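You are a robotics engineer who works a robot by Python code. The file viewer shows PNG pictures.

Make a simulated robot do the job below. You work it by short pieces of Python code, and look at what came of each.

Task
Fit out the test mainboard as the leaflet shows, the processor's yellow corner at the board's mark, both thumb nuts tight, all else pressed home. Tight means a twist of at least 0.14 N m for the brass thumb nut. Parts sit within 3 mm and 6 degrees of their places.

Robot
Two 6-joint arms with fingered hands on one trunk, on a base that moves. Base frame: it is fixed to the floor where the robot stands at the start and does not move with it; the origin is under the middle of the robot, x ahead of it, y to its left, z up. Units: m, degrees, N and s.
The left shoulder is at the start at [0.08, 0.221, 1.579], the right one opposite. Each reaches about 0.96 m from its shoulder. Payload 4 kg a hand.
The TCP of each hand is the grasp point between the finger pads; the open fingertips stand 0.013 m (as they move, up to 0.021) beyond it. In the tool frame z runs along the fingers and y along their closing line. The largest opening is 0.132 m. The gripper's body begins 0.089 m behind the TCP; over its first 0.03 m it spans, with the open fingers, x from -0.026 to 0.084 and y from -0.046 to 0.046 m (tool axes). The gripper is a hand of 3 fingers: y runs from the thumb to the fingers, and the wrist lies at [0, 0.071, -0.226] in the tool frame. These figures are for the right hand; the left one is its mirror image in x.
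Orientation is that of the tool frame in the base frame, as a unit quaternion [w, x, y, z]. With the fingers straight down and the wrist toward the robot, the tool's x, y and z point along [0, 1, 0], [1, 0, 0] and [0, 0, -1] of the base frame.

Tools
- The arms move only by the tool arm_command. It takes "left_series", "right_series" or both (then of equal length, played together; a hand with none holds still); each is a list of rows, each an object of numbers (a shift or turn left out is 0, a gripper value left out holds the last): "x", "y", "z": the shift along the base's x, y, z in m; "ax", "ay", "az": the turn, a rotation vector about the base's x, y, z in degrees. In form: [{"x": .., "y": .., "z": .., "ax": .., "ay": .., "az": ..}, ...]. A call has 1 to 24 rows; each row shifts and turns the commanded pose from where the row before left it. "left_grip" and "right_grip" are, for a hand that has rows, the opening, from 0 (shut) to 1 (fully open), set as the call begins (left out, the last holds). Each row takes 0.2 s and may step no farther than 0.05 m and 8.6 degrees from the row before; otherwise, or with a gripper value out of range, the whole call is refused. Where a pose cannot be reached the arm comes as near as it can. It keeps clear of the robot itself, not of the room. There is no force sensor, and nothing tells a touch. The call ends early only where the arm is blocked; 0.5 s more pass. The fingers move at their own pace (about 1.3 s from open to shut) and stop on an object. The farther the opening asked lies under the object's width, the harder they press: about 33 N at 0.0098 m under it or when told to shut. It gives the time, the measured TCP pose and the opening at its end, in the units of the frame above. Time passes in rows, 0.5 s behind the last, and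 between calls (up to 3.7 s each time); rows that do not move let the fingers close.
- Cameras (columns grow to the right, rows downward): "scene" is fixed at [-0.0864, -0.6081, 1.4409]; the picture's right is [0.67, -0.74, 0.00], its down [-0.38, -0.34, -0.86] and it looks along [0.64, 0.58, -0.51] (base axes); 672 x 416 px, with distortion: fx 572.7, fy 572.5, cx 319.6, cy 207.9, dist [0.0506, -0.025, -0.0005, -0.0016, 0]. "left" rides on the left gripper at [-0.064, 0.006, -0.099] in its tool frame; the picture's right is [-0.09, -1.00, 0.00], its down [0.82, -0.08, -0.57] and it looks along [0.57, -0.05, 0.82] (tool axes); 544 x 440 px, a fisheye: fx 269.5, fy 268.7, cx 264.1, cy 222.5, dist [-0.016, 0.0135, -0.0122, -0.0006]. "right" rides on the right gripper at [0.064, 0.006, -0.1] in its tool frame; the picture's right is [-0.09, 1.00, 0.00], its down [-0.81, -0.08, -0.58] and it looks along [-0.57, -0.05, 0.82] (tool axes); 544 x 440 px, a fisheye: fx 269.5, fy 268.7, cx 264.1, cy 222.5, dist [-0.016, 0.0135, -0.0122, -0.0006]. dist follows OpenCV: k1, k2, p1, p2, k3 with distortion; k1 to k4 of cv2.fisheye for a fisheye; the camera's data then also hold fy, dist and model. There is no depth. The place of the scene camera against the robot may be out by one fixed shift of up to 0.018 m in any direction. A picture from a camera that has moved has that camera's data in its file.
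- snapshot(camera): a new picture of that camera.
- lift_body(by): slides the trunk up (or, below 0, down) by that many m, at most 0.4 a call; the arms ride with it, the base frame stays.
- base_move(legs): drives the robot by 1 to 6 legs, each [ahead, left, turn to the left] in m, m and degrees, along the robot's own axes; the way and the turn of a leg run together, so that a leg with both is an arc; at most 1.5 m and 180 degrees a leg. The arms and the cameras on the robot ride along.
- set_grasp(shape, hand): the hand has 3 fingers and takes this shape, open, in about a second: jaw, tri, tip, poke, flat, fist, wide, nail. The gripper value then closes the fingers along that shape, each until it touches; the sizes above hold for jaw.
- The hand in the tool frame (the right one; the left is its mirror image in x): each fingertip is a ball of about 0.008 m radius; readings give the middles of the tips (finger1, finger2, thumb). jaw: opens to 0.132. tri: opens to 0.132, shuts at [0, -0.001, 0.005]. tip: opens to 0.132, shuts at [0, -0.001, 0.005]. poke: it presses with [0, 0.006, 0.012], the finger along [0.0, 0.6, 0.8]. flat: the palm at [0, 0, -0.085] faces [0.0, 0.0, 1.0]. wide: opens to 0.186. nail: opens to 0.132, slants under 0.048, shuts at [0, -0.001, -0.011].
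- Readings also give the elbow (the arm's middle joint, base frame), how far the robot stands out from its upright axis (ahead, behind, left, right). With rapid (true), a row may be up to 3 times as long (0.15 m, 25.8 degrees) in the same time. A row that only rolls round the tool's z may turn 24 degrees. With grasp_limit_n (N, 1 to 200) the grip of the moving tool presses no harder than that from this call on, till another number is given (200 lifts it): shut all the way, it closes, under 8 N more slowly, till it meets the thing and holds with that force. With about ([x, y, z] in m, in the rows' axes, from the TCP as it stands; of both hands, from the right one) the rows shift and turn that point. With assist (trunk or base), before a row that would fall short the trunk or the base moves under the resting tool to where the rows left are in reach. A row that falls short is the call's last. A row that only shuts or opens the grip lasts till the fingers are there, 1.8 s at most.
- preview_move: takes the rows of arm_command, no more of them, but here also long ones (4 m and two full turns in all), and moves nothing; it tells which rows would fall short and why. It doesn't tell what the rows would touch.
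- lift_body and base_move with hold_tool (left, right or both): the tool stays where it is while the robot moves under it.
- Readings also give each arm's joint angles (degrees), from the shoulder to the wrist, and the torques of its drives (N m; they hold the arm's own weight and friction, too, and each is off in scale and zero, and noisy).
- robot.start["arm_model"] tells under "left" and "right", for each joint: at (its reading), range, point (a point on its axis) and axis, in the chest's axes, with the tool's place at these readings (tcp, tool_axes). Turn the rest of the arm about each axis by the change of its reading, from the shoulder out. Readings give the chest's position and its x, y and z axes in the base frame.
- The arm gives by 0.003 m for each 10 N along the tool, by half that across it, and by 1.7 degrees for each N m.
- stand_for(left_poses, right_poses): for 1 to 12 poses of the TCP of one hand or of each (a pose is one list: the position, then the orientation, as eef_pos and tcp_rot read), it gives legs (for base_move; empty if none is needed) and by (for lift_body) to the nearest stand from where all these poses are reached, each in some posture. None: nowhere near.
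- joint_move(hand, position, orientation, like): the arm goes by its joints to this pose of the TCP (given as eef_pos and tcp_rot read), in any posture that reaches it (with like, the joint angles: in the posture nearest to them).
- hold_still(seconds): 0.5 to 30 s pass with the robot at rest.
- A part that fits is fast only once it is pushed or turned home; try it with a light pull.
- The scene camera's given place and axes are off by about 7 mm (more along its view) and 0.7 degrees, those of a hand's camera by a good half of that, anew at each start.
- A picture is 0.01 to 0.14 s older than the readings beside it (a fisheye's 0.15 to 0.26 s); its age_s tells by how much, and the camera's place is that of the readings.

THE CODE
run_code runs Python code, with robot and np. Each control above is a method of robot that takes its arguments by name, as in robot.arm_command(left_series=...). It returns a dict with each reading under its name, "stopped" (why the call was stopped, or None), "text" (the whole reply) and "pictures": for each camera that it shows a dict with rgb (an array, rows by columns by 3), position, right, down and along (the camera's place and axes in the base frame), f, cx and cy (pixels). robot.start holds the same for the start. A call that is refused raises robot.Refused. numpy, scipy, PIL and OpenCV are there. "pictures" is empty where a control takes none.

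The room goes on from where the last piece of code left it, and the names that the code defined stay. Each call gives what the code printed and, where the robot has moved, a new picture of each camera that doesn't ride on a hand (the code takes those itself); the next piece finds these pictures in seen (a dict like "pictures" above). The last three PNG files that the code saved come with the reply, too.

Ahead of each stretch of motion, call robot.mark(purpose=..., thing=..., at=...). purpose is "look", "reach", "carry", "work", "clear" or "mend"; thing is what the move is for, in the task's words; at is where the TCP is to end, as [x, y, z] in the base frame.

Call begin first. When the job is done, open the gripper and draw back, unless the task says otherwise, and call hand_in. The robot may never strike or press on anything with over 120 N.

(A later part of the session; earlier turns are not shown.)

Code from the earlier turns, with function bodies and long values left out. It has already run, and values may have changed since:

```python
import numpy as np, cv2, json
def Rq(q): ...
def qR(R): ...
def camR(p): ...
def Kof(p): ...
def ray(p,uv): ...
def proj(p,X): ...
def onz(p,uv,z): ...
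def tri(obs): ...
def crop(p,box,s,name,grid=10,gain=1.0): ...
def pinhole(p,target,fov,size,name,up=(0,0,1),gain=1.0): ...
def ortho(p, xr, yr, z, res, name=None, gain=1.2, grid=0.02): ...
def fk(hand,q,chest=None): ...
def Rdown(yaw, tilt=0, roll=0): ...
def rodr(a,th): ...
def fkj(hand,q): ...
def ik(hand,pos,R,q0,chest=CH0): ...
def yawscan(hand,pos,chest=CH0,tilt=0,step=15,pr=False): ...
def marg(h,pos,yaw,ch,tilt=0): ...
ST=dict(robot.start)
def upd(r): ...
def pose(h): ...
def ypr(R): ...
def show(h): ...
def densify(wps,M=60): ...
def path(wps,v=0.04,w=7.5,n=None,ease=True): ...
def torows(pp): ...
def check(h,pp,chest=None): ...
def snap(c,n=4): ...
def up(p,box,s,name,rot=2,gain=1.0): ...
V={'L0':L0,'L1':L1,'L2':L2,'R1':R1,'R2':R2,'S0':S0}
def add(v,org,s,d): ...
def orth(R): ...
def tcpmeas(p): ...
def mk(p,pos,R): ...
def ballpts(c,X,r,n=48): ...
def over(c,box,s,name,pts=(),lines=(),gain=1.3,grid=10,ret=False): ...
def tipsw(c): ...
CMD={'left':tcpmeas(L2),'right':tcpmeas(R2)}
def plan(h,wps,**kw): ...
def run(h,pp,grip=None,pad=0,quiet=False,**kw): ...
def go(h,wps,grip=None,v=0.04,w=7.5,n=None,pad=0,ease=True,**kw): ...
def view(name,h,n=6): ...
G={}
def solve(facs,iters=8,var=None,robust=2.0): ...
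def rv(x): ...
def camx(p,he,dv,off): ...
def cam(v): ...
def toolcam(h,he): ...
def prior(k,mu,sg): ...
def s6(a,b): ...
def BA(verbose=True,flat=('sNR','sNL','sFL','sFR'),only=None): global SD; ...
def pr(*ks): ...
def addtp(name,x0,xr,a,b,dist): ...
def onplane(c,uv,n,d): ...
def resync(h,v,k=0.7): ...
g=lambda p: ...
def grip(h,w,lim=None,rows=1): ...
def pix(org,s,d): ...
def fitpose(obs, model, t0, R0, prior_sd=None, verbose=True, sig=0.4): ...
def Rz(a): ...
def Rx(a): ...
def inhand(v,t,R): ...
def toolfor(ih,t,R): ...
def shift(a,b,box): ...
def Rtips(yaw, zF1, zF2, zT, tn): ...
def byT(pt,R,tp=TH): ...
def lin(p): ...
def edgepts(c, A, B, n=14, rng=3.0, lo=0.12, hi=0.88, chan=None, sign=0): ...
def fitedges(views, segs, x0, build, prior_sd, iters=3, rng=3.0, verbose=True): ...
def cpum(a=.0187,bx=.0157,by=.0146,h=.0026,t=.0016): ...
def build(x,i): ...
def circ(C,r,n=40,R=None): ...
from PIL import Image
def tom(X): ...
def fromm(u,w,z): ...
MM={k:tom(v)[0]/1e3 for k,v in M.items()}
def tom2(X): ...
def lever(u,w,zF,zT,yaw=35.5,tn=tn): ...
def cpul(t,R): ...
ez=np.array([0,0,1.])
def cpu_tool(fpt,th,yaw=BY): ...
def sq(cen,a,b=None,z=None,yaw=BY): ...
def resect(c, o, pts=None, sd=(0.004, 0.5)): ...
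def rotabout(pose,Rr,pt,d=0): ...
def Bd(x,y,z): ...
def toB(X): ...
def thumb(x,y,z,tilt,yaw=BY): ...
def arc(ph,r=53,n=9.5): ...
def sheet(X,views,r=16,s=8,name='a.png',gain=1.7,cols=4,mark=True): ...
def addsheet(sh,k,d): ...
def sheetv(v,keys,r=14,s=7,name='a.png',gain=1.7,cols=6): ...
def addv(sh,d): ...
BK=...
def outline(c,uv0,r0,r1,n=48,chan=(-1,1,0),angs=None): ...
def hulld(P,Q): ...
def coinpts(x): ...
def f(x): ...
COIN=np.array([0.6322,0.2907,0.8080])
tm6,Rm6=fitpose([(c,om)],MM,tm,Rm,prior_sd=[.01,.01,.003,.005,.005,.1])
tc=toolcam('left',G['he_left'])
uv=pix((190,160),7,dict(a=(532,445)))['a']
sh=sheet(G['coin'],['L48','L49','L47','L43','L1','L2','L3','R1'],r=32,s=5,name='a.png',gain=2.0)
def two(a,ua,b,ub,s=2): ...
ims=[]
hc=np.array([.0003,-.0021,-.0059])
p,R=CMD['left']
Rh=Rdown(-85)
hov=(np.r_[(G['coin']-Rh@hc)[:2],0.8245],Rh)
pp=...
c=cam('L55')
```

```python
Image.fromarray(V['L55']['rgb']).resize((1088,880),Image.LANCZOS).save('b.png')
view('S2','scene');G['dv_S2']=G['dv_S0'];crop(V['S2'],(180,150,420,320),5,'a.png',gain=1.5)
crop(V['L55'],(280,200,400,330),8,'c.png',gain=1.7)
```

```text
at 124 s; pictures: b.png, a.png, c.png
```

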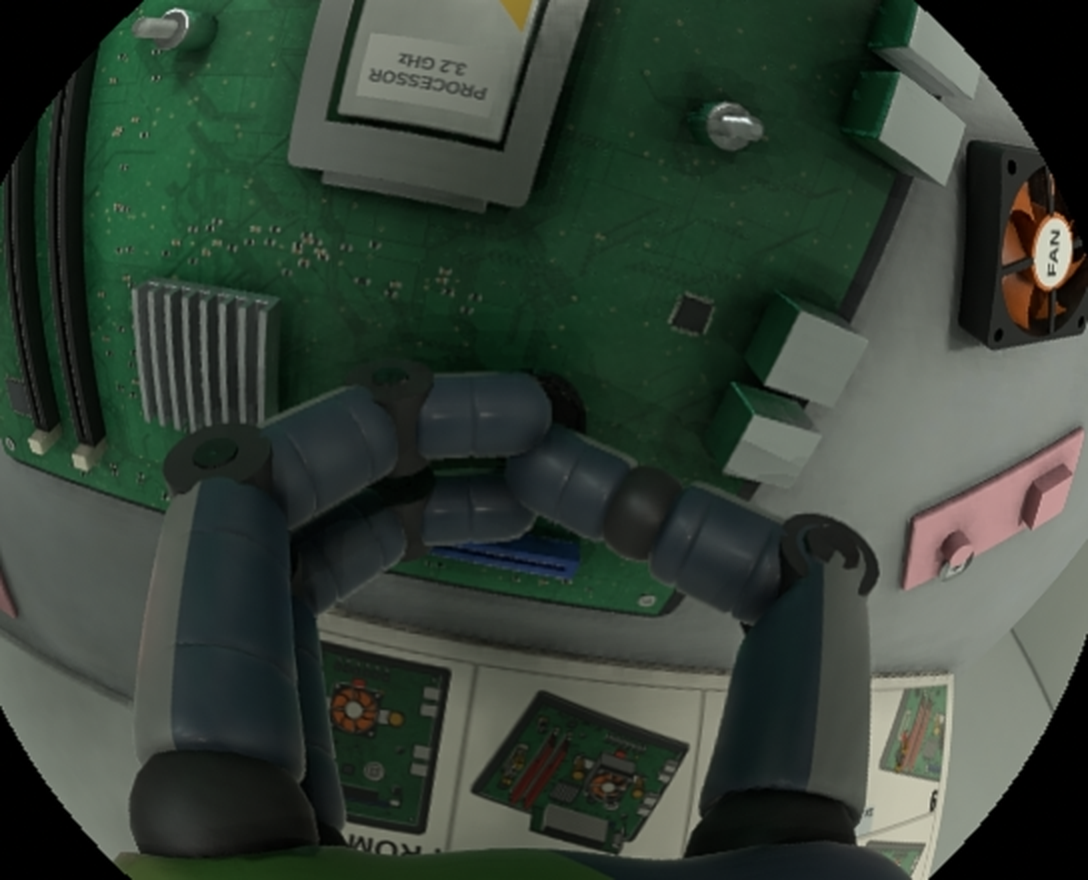

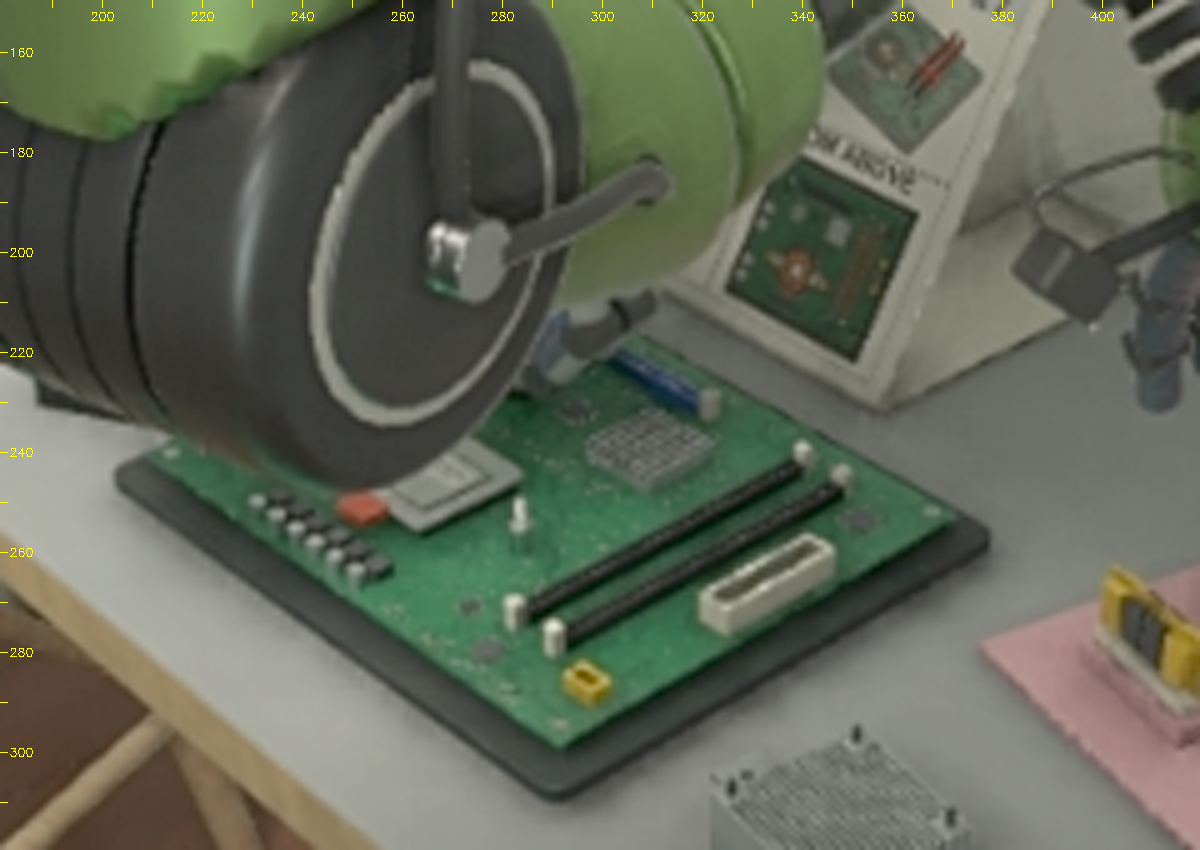

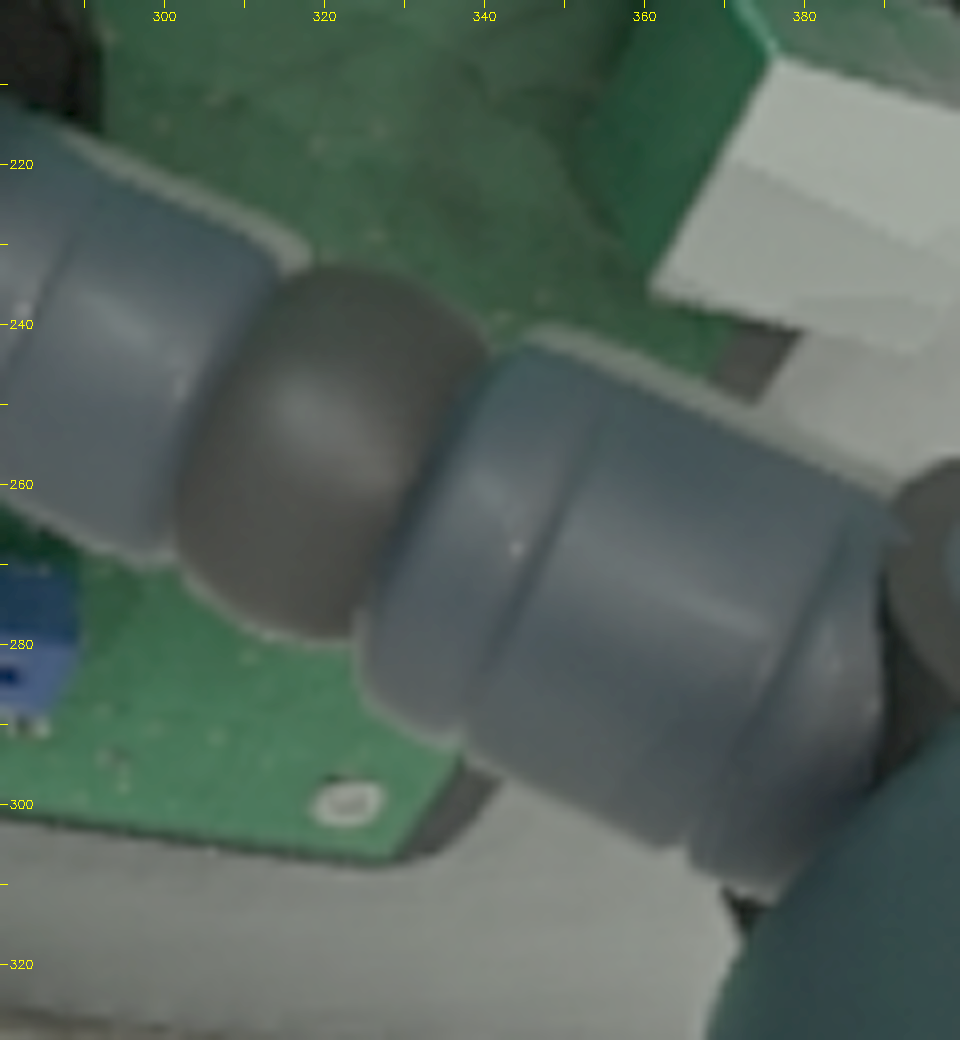

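```python
over(c,(440,205,544,305),10,'a.png',lines=[[tm6+Rm6@MM[k] for k in ['mFR','mNR','mNL','mFL','mFR']],circ(COIN,.01)],gain=1.5)
crop(c,(455,255,505,305),16,'b.png',gain=1.5)
```

```text
at 124 s; pictures: a.png, b.png
```

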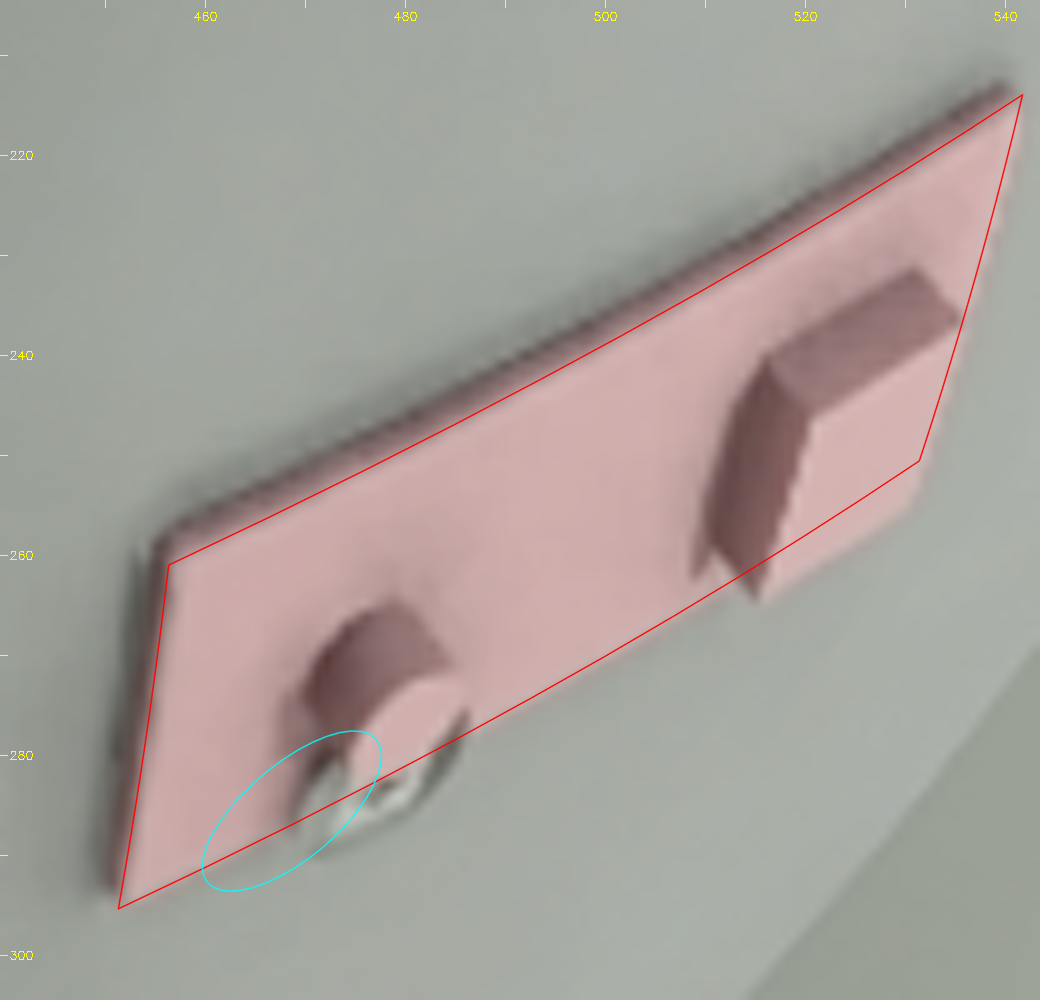

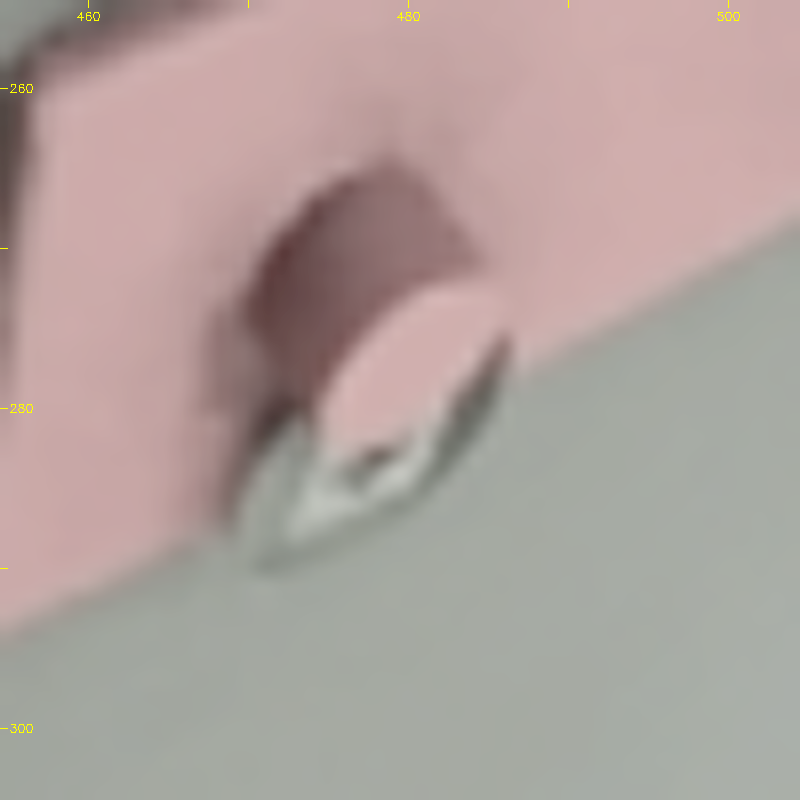

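```python
uv=pix((455,255),16,dict(a=(370,465)))['a'];X=onz(c,uv,0.8085)[0];print(((X-tm6)@Rm6*1e3).round(1))
tmm=np.array([0.5979,0.3127,0.8047]);Rmm=Rz(34.6)
def Mt(u,w,z): return tmm+Rmm@np.array([u,w,z])/1e3
def toM(X): return (((np.atleast_2d(X)-tmm)@Rmm)*1e3).round(1)
tB=np.array([-.0118,.021,-.011]);Rp=Rdown(-55.4)
hov=byT(Mt(18.5,-46,24),Rp,tB)
p,R=CMD['left']
pp=plan('left',[(p+[0,.003,.02],R),(np.array([.60,.18,.852]),Rdown(-75,3)),(np.array([.635,.27,.848]),Rdown(-60,2)),hov],v=.04)
print(len(pp),check('left',pp))
robot.mark(purpose='mend',thing='coin cell',at=list(hov[0]))
run('left',pp,grip=0.026,pad=3,grasp_limit_n=30)
view('L56','left');c=cam('L56');print(ST['left_fingertips'],toM(tipsw(c)))
over(c,(190,60,470,290),4,'a.png',lines=[[tmm+Rmm@MM[k] for k in ['mFR','mNR','mNL','mFL','mFR']]],gain=1.5)
```

```text
[ 19.1 -27.    3.5]
9 ([18, 15, 15, 16, 16, 17, 17, 21, 23], array([  4.,  16.,   0.,  52., -34., -92., -53.]))
left t125.8 at [0.6376 0.3081 0.8167] err mm [ 0.6 -1.2 -1. ] deg [-0.18  0.18 -0.05] w 0.0252 q [3.9, 16.3, 0.0, 51.9, -33.4, -91.3, -53.1] tau [0.71, 13.56, 0.65, 5.94, -0.63, -0.39, -0.26] stopped None
[[-0.0117, 0.0208, -0.0112], [0.0119, 0.0212, -0.0112], [0.0, -0.0221, -0.0124]] [[ 19.  -47.1  23.8]
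 [ 42.6 -47.5  23.7]
 [ 30.8  -4.2  24.9]]
at 126 s; pictures: scene, a.png
```

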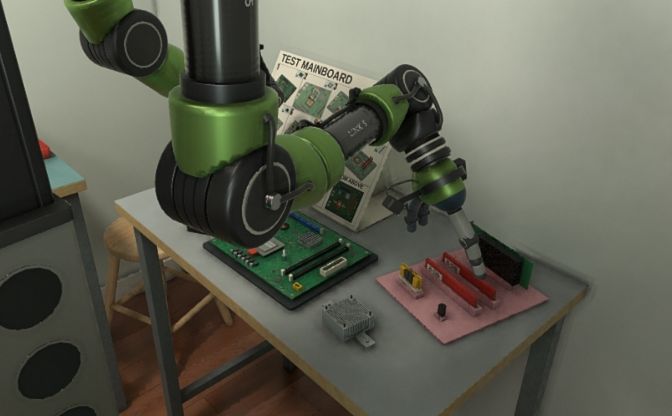

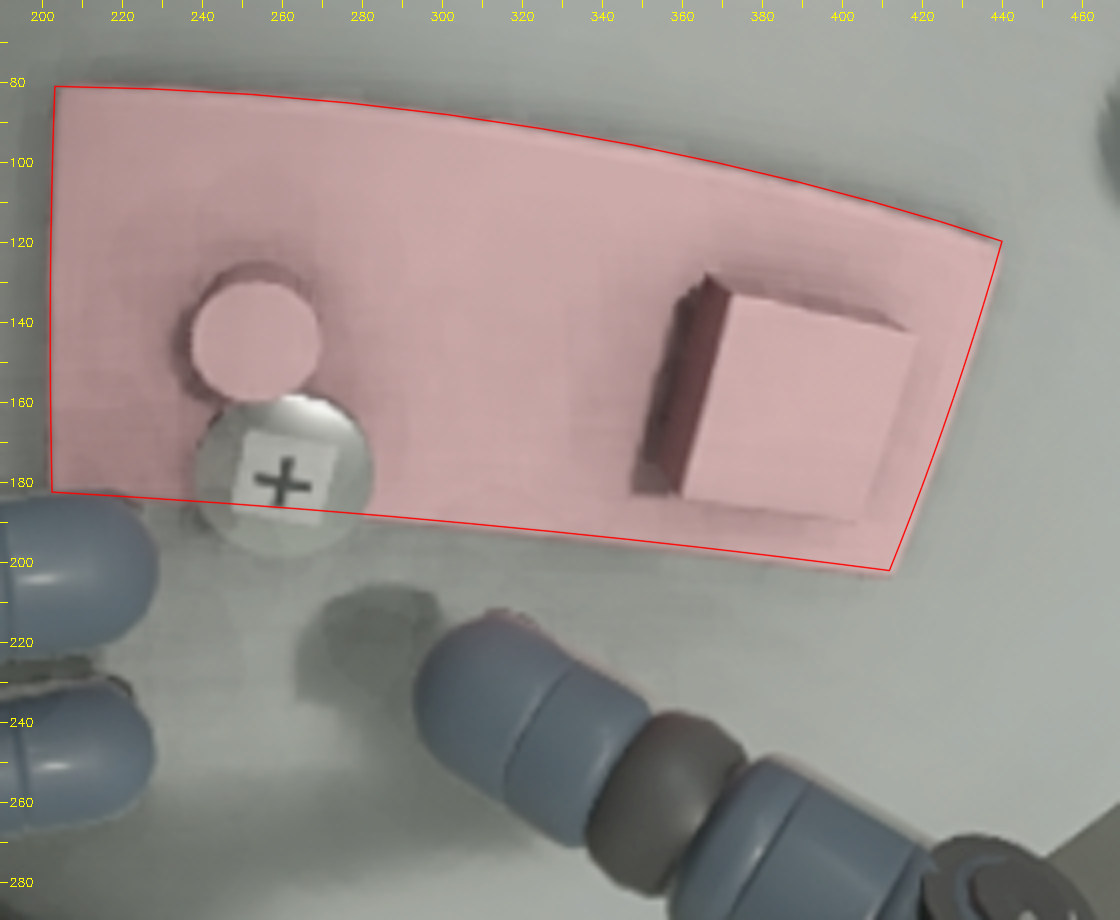

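```python
om=pix((190,60),4,dict(mNR=(57,88),mNL=(1000,243),mFL=(892,573),mFR=(52,492),pedNR=(734,293),pedFR=(683,497),pedNL=(918,334),post=(256,341)))
tm7,Rm7=fitpose([(c,om)],MM,tmm,Rmm,prior_sd=[.01,.01,.003,.005,.005,.1])
uv=pix((190,60),4,dict(a=(283,482)))['a'];X=onz(c,uv,tm7[2]+.0036)[0];cu,cw,_=((X-tm7)@Rm7*1e3);print(cu,cw)
dd=(CMD['left'][0]-c['tcp'][0])+(tm7-tmm);print('cmd offset',dd*1e3)
def Mc_(u,w,z): return Mt(u,w,z)+dd
pp=path([CMD['left'],byT(Mc_(cu+.3,cw-20,14),Rp,tB),byT(Mc_(cu+.3,cw-18.5,9.5),Rp,tB)],n=3)
pp+=path([pp[-1],byT(Mc_(cu+.3,-6-16.2,9.4),Rp,tB)],n=6)[1:]
robot.mark(purpose='mend',thing='coin cell',at=list(pp[-1][0]))
run('left',pp,pad=2)
view('L57','left');c=cam('L57');print(ST['left_fingertips'],toM(tipsw(c)))
over(c,(140,80,440,290),4,'a.png',lines=[[tmm+Rmm@MM[k] for k in ['mFR','mNR','mNL','mFL','mFR']]],gain=1.5)
```

```text
t [0.598  0.3131 0.8052] ypr [ 3.446e+01  6.000e-02 -3.000e-02] sd [0.11 0.13 0.24] [0.25 0.27 0.14] rms px 0.53
17.981506276448663 -27.788179113666036
cmd offset [-0.98952019  1.21994117  0.89576933]
left t128.2 at [0.623  0.33   0.8038] err mm [ 0.6 -0.  -0.2] deg [-0.18  0.18 -0.05] w 0.0252 q [7.0, 15.3, 0.0, 50.7, -34.6, -87.9, -54.3] tau [1.06, 13.6, 0.77, 5.29, -0.62, -0.27, -0.19] stopped None
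[[-0.0117, 0.0208, -0.0112], [0.0119, 0.0212, -0.0112], [0.0, -0.0221, -0.0124]] [[ 18.3 -20.8  10.3]
 [ 41.9 -21.2  10.2]
 [ 30.   22.1  11.4]]
at 128 s; pictures: scene, a.png
```

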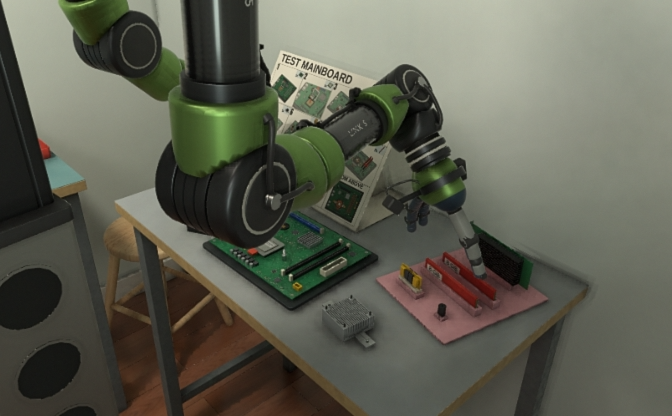

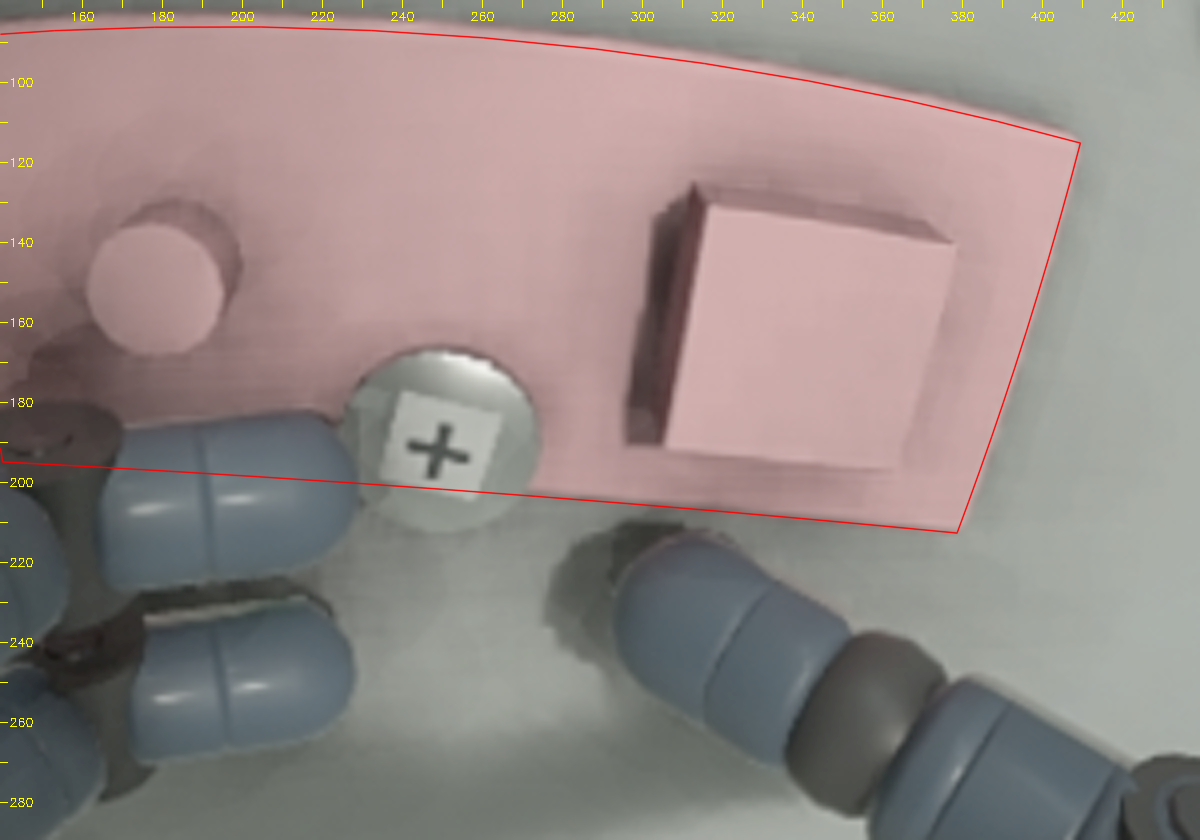

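```python
om=pix((140,80),4,dict(mNL=(1080,137),mFL=(957,533),pedNR=(709,205),pedFR=(665,447),pedNL=(957,245),post=(155,289)))
tm7,Rm7=fitpose([(c,om)],MM,tmm,Rmm,prior_sd=[.01,.01,.003,.005,.005,.1])
uv=pix((140,80),4,dict(a=(438,452)))['a'];X=onz(c,uv,tm7[2]+.0036)[0];cu,cw,_=((X-tm7)@Rm7*1e3);print(cu,cw,((np.array(tipsw(c))-tm7)@Rm7*1e3).round(1))
tmm=(tmm+tm7)/2;print(tmm)
tFn=np.array([0,.021,-.0112]);tTn=np.array([0,-.0221,-.0124])
Rs=Rdown(-143,7.5)
hov=byT(Mt(cu-18.5,cw-.8,22),Rs,tFn)
print(toM([hov[0]+Rs@t for t in np.array(ST['left_fingertips'])]))
p,R=CMD['left']
pp=plan('left',[(p-Rmm[:,1]*.002+[0,0,.016],R),(hov[0]+[0,0,.006],Rdown(-125,6)),hov],w=8.3)
print(len(pp),check('left',pp))
robot.mark(purpose='reach',thing='coin cell',at=list(hov[0]))
run('left',pp,pad=3)
view('L58','left');c=cam('L58');print(ST['left_fingertips'],toM(tipsw(c)))
over(c,(150,40,400,300),4,'a.png',lines=[[tmm+Rmm@MM[k] for k in ['mFR','mNR','mNL','mFL','mFR']]],gain=1.5)
```

```text
t [0.5974 0.3121 0.8053] ypr [34.32 -0.2  -0.19] sd [0.12 0.17 0.34] [0.24 0.38 0.16] rms px 0.37
17.542509746172776 -5.400249250825312 [[ 19.2 -20.5   9.6]
 [ 42.8 -20.8   9.4]
 [ 30.7  22.5  10.8]]
[0.59765935 0.31239342 0.80499151]
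[[ -1.2   5.5  22. ]
 [ -0.7 -18.1  22. ]
 [ 41.9  -4.4  17.6]]
13 ([26, 24, 28, 32, 36, 41, 46, 51, 55, 53, 43, 32, 27], array([  12.,    0.,    0.,   73.,  -19.,  -46., -145.]))
left t131.5 at [0.6159 0.3197 0.8149] err mm [0.  1.3 1.8] deg [0.52 0.11 0.15] w 0.0252 q [11.6, 0.4, 0.0, 73.3, -19.5, -45.4, -144.3] tau [0.91, 9.23, 0.64, 6.56, -0.43, 0.26, -0.13] stopped None
[[-0.0117, 0.0208, -0.0112], [0.0119, 0.0212, -0.0112], [0.0, -0.0221, -0.0124]] [[  0.6   5.9  23.8]
 [  1.2 -17.7  23.7]
 [ 43.8  -3.8  19.5]]
at 132 s; pictures: scene, a.png
```

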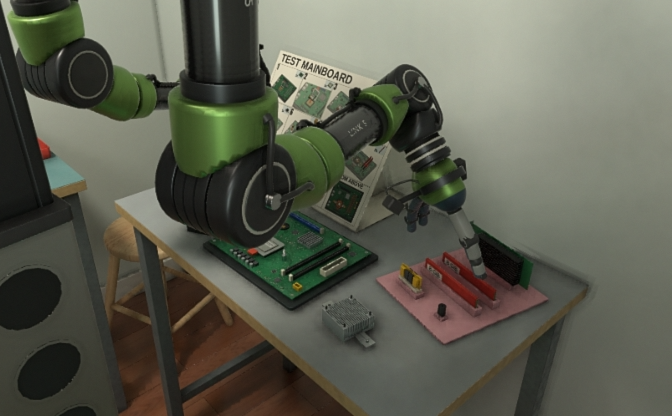

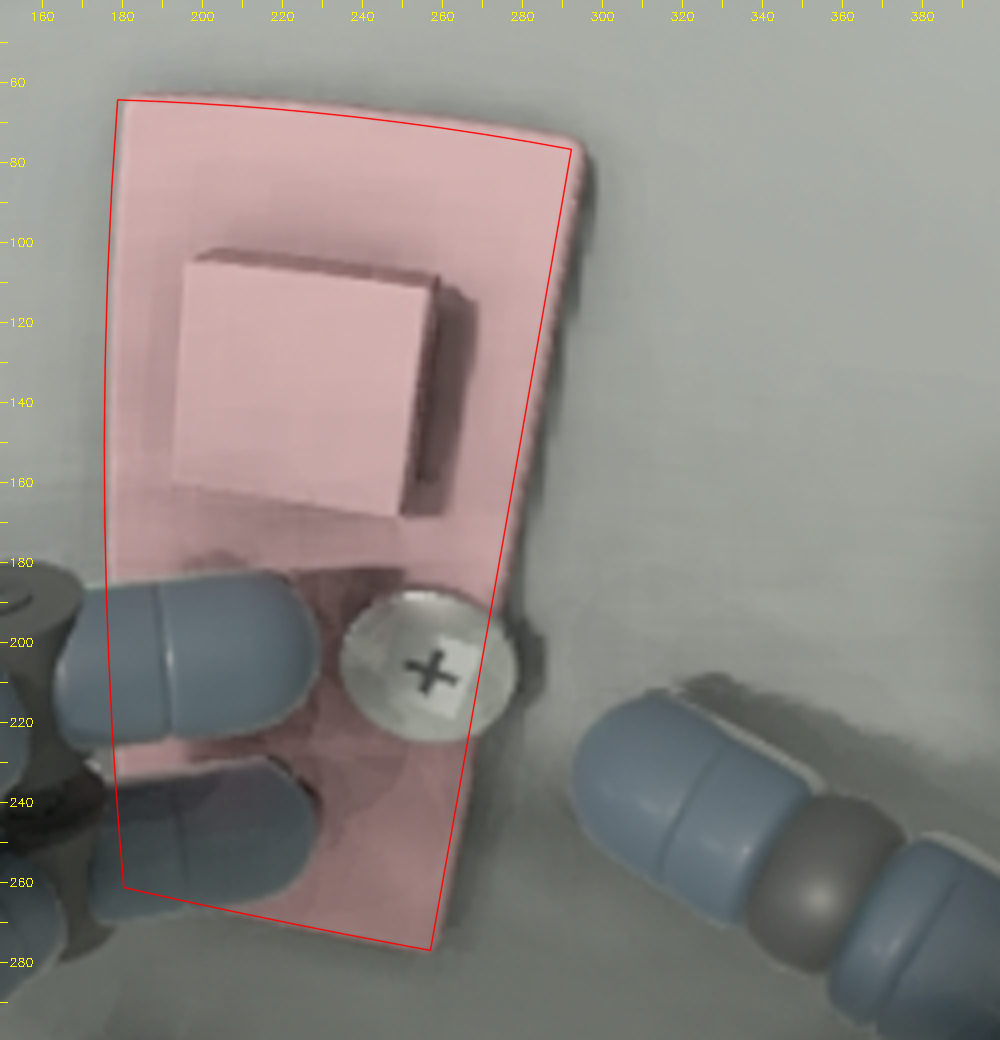

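```python
om=pix((150,40),4,dict(mNL=(127,97),mFL=(583,141),mFR=(438,953),pedFR=(398,516),pedNL=(187,262),pedFL=(431,290)))
MM['pedFL']=np.array([.0122,.0391,.0091])
tm8,Rm8=fitpose([(c,om)],MM,tmm,Rmm,prior_sd=[.01,.01,.003,.005,.005,.1])
uv=pix((150,40),4,dict(a=(431,673)))['a'];X=onz(c,uv,tm8[2]+.0036)[0];cu,cw,_=((X-tm8)@Rm8*1e3);tp=((np.array(tipsw(c))-tm8)@Rm8*1e3).round(1);print(cu,cw,tp)
d=np.array([cu-17.8-tp[:2,0].mean(),cw-.5-tp[:2,1].mean(),8.3-tp[:2,2].mean()]);print(d)
p,R=CMD['left'];dw=Rm8@d/1e3
robot.mark(purpose='reach',thing='coin cell',at=list(p+dw))
run('left',[(p,R)]+[(p+np.r_[dw[:2],dw[2]*k],R) for k in(.4,.75,.93,1)],pad=2)
view('L59','left');c=cam('L59');print(ST['left_fingertips'],toM(tipsw(c)))
crop(c,(150,40,400,310),4,'a.png',gain=1.5)
```

```text
t [0.5984 0.3132 0.8054] ypr [34.67 -0.24  0.  ] sd [0.12 0.18 0.35] [0.29 0.3  0.16] rms px 0.58
16.973872918986924 -5.69476843260188 [[ -0.4   5.7  23.4]
 [  0.2 -17.9  23.2]
 [ 42.8  -4.1  18.8]]
[ -0.72612708  -0.09476843 -15.        ]
left t132.8 at [0.6173 0.3187 0.7988] err mm [1.9 0.8 0.7] deg [ 0.57 -0.04  0.15] w 0.0254 q [11.5, 1.4, 0.0, 69.6, -20.7, -42.8, -142.6] tau [-0.09, 9.32, 0.53, 5.52, 0.08, 0.49, 0.07] stopped None
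[[-0.0117, 0.0208, -0.0112], [0.0119, 0.0212, -0.0112], [-0.0003, -0.0209, -0.0132]] [[ -0.    4.4   8.7]
 [  0.6 -19.2   8.6]
 [ 42.1  -5.1   5.4]]
at 133 s; pictures: scene, a.png
```

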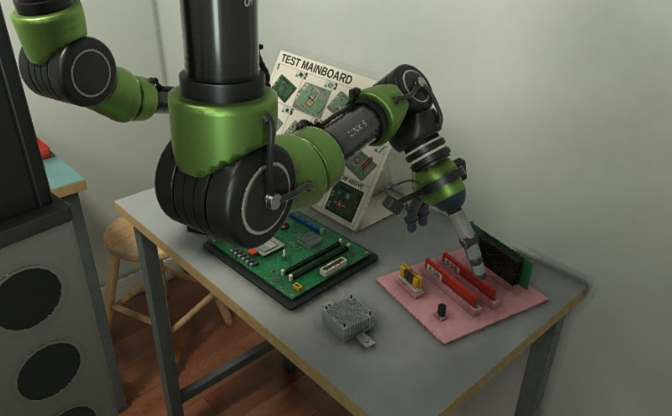

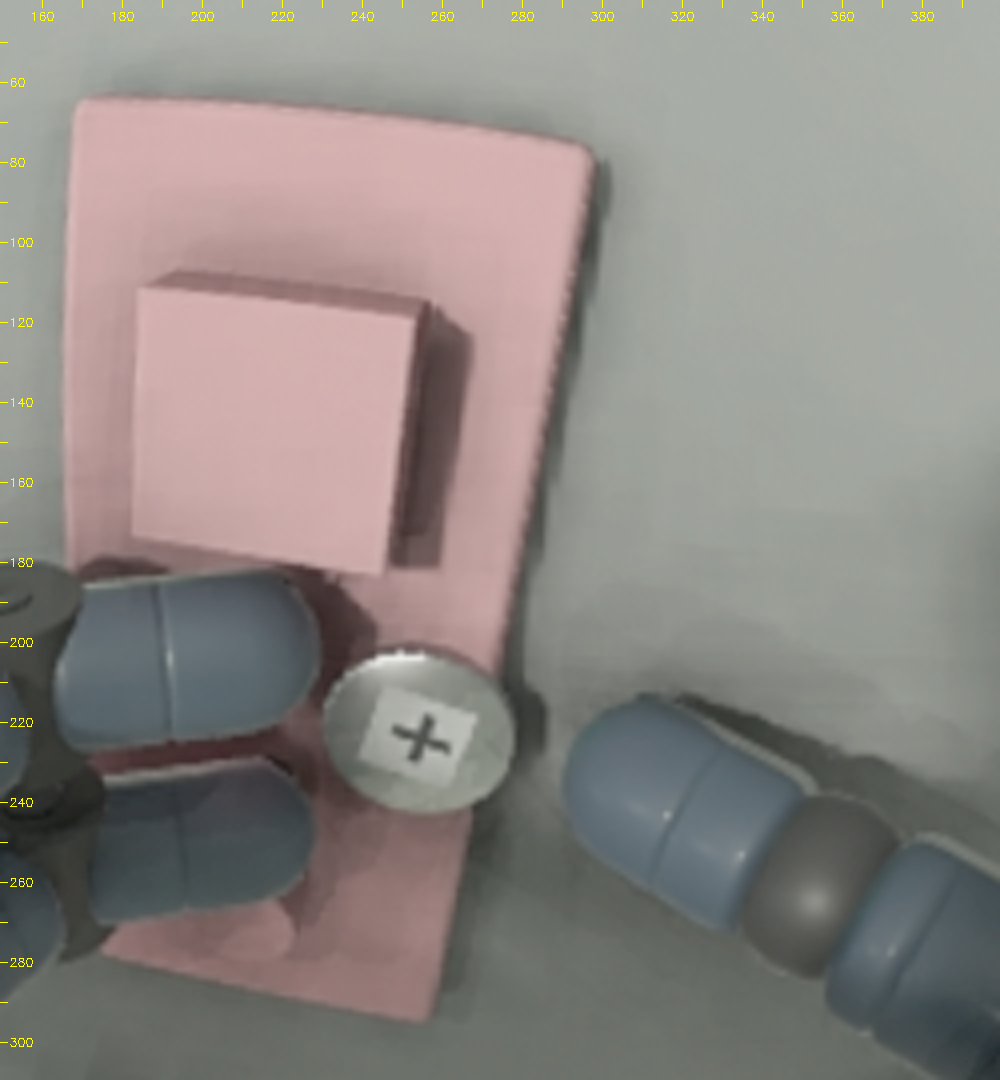

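```python
om=pix((150,40),4,dict(mNL=(77,101),mFL=(596,147),mFR=(427,1021),pedFR=(384,575),pedNL=(139,288),pedFL=(417,320),pedNR=(132,536)))
tm9,Rm9=fitpose([(c,om)],MM,tmm,Rmm,prior_sd=[.01,.01,.003,.005,.005,.1])
uv=pix((150,40),4,dict(a=(420,738)))['a'];X=onz(c,uv,tm9[2]+.0036)[0];cu,cw,_=((X-tm9)@Rm9*1e3);tp=((np.array(tipsw(c))-tm9)@Rm9*1e3).round(1);print(cu,cw,tp)
tt,Rt=c['tcp'];print('coin in tool',(Rt.T@(X-tt)*1e3).round(1))
```

```text
t [0.5992 0.312  0.8039] ypr [34.42 -0.17  0.22] sd [0.09 0.15 0.28] [0.33 0.24 0.14] rms px 0.75
17.14116098926407 -5.349840403184924 [[ -1.1   5.6   9.7]
 [ -0.3 -17.9   9.7]
 [ 41.1  -3.7   6.4]]
coin in tool [ 0.2  2.5 -7.4]
at 133 s; pictures: none, as the robot has not moved
```

```python
p,R=CMD['left'];T0=p+R@tTn
tg=byT(T0+ez*.0002,Rdown(-143,6),tTn)
robot.mark(purpose='reach',thing='coin cell',at=list(tg[0]))
run('left',[(p,R),tg],grip=0,pad=6,grasp_limit_n=3)
view('L60','left');c=cam('L60');print(ST['left_fingertips'])
crop(c,(190,160,340,290),7,'a.png',gain=1.5)
```

```text
left t134.3 at [0.6169 0.3181 0.8003] err mm [1.3 0.  2.6] deg [-0.24  0.08  0.08] w 0.0113 q [11.4, 0.8, 0.0, 70.1, -21.3, -41.7, -141.8] tau [0.92, 8.09, 0.71, 4.62, -0.23, 0.45, -0.03] stopped None
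[[-0.0118, 0.0136, -0.0111], [0.0128, 0.0137, -0.0109], [-0.0006, -0.0136, -0.0119]]
at 134 s; pictures: scene, a.png
```

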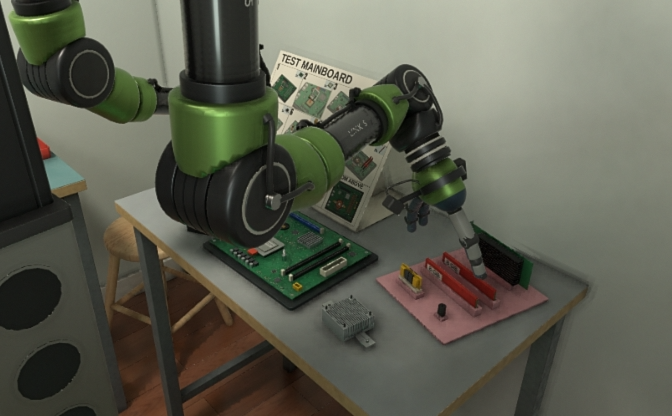

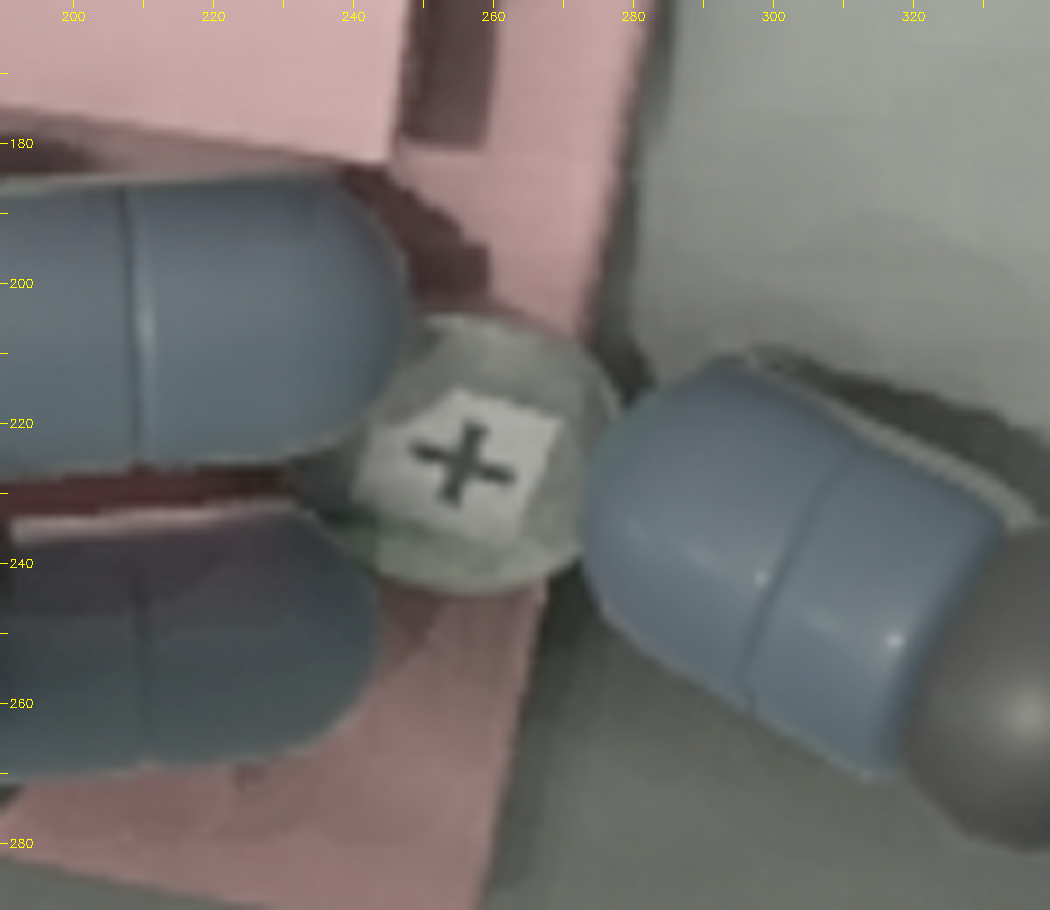

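```python
p,R=CMD['left']
robot.mark(purpose='carry',thing='coin cell',at=list(p+ez*.006))
run('left',[(p,R),(p+ez*.003,R),(p+ez*.006,R)],pad=2)
view('L61','left');print(ST['left_fingertips'])
a=over(cam('L61'),(220,185,310,270),7,'a.png',gain=1.5)
if ST['left_width']>.007:
    upd(robot.hold_still(seconds=1.0));view('L62','left');print(ST['left_fingertips'],ST['left_width'],shift(V['L61'],V['L62'],(244,212,268,238)))
    b=over(cam('L62'),(220,185,310,270),7,'a.png',gain=1.5);Image.fromarray(np.hstack([a,b])).save('a.png')
```

```text
left t135.2 at [0.617  0.3174 0.8042] err mm [ 1.4 -0.7  0.5] deg [-0.24  0.08  0.08] w 0.0108 q [11.4, 0.2, 0.0, 71.5, -21.0, -42.5, -142.2] tau [1.85, 9.38, 0.42, 6.79, -0.25, 0.3, -0.22] stopped None
[[-0.0118, 0.0136, -0.0111], [0.0128, 0.0137, -0.0109], [-0.0006, -0.0136, -0.0119]]
[[-0.0118, 0.0136, -0.0111], [0.0128, 0.0137, -0.0109], [-0.0006, -0.0136, -0.0119]] 0.0108 (array([0.01, 0.04], dtype=float32), 0.998)
at 136 s; pictures: scene, a.png
```

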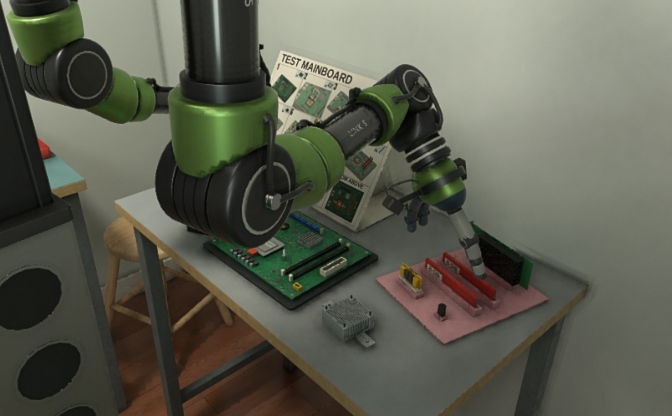

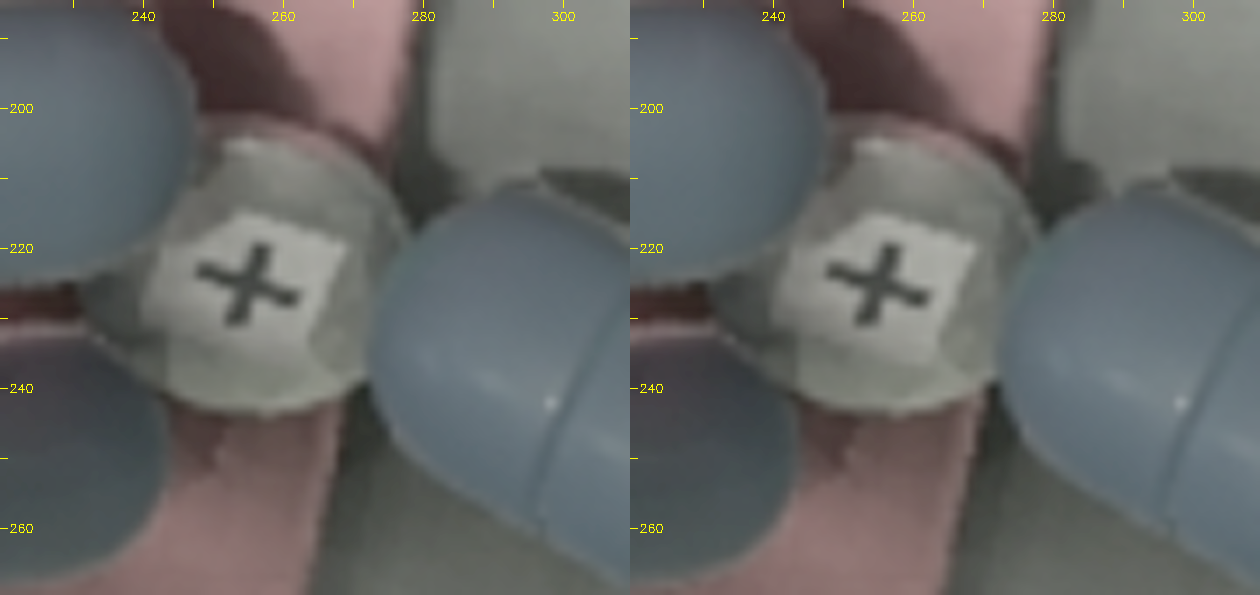

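```python
uv=pix((220,185),7,dict(a=(247,284)))['a']
for z in (-.006,-.007,-.008): print((lambda o,d:(o+d*(z-o[2])/d[2])*1e3)(tc['position'],ray(tc,[uv])[0]).round(2))
hc=np.array([.0002,.0026,-.0075])
p,R=CMD['left'];Rh=Rdown(-125,0)
hov=(np.r_[(G['coin']-Rh@hc)[:2],0.8255],Rh)
pp=plan('left',[(p+[0,-.002,.024],R),(np.array([.605,.25,.848]),Rdown(-138,5)),(np.array([.588,.14,.848]),Rdown(-128,2)),(hov[0]+[0,.003,.010],Rh),hov],n=14)
print(check('left',pp))
robot.mark(purpose='carry',thing='coin cell',at=list(hov[0]))
run('left',pp,pad=3)
view('L63','left');c=cam('L63');print(ST['left_fingertips'])
over(c,(190,160,340,290),7,'a.png',lines=[circ(G['coin']+ez*.0018,.0123),circ(G['coin']+ez*.0018,.0107)],gain=1.8)
s63=sheetv('L63',BK,name='b.png')
```

```text
[ 1.66  2.33 -6.  ]
[ 0.95  2.36 -7.  ]
[ 0.23  2.4  -8.  ]
([29, 28, 29, 35, 39, 44, 50, 54, 51, 48, 45, 42, 40, 39, 39], array([-30.,  -0.,   0.,  75., -41., -75., -84.]))
left t139.7 at [0.5845 0.103  0.8246] err mm [ 0.3 -0.8 -0.9] deg [-0.07  0.14  0.2 ] w 0.0109 q [-29.4, 0.0, 0.0, 74.4, -41.6, -74.7, -83.9] tau [1.95, 8.85, 0.7, 5.79, -0.6, 0.06, -0.25] stopped None
[[-0.0118, 0.0136, -0.0111], [0.0128, 0.0137, -0.0109], [-0.0006, -0.0136, -0.0119]]
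at 140 s; pictures: scene, a.png, b.png
```

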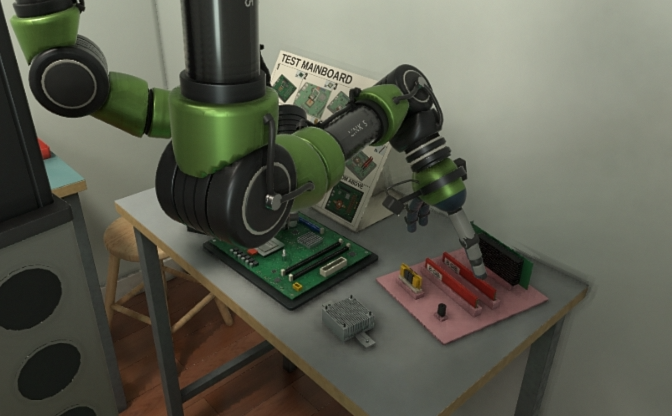

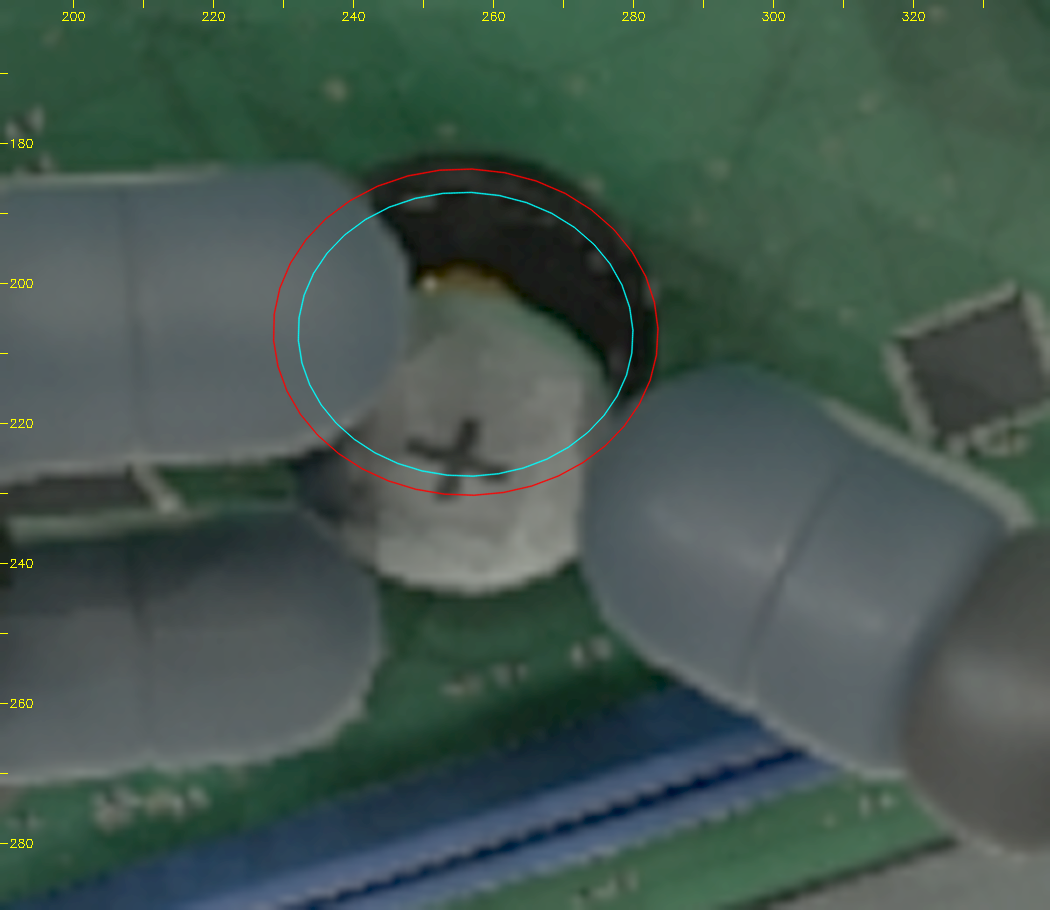

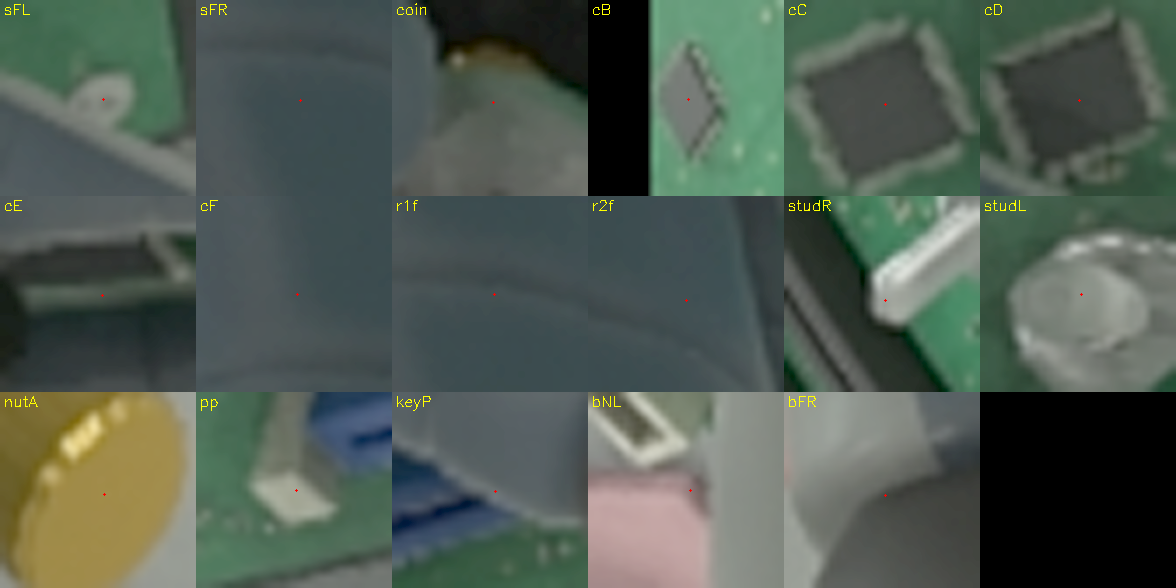

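```python
def picks(sh,d):
    o={}
    for k,XY in d.items(): o.update(pix(sh[1][k],sh[2],{k:XY}))
    return o
o=picks(s63,dict(cB=(688,100),cC=(880,108),cD=(1075,97),sFL=(101,101),pp=(292,497),studR=(886,300),nutA=(100,500)))
W,_=resect(c,o)
tt,Rt=c['tcp'];hc=np.array([.0004,.0024,-.0077])
e=W(G['coin'])-(tt+Rt@hc);print(e*1e3)
p,R=CMD['left'];d=np.r_[e[:2],W(G['coin'])[2]+.0022-.002-tt[2]];print(d*1e3)
robot.mark(purpose='carry',thing='coin cell',at=list(p+d))
run('left',[(p,R),(p+np.r_[d[:2],d[2]*.6],R),(p+d,R)],pad=2)
view('L64','left');c=cam('L64');print(ST['left_fingertips'])
over(c,(200,170,320,280),8,'a.png',lines=[circ(W(G['coin'])+ez*.0018,.0123),circ(W(G['coin'])+ez*.0018,.0107)],gain=1.8)
```

```text
t [0.5848 0.1026 0.8249] ypr [-0.04 -0.22 -0.16] sd [0.12 0.11 0.17] [0.2  0.2  0.07] rms px 0.28
world seen shifted by mm [ 0.08 -0.31 -0.03] {'cB': [0.1, 0.0], 'cC': [0.1, -0.1], 'cD': [0.0, 0.9], 'sFL': [-0.3, 0.2], 'pp': [0.1, -0.4], 'studR': [-0.1, 0.0], 'nutA': [0.1, -0.6]}
[ -0.74502531   0.47609114 -13.23919393]
[-0.74502531  0.47609114 -5.33479614]
left t140.6 at [0.5841 0.1038 0.8206] err mm [ 0.6 -0.5  0.4] deg [-0.07  0.14  0.2 ] w 0.0109 q [-29.2, 0.1, 0.0, 73.4, -41.7, -74.0, -83.3] tau [1.63, 9.19, 0.27, 5.62, -0.73, 0.05, -0.12] stopped None
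[[-0.0118, 0.0136, -0.0111], [0.0128, 0.0137, -0.0109], [-0.0006, -0.0136, -0.0119]]
at 141 s; pictures: scene, a.png
```

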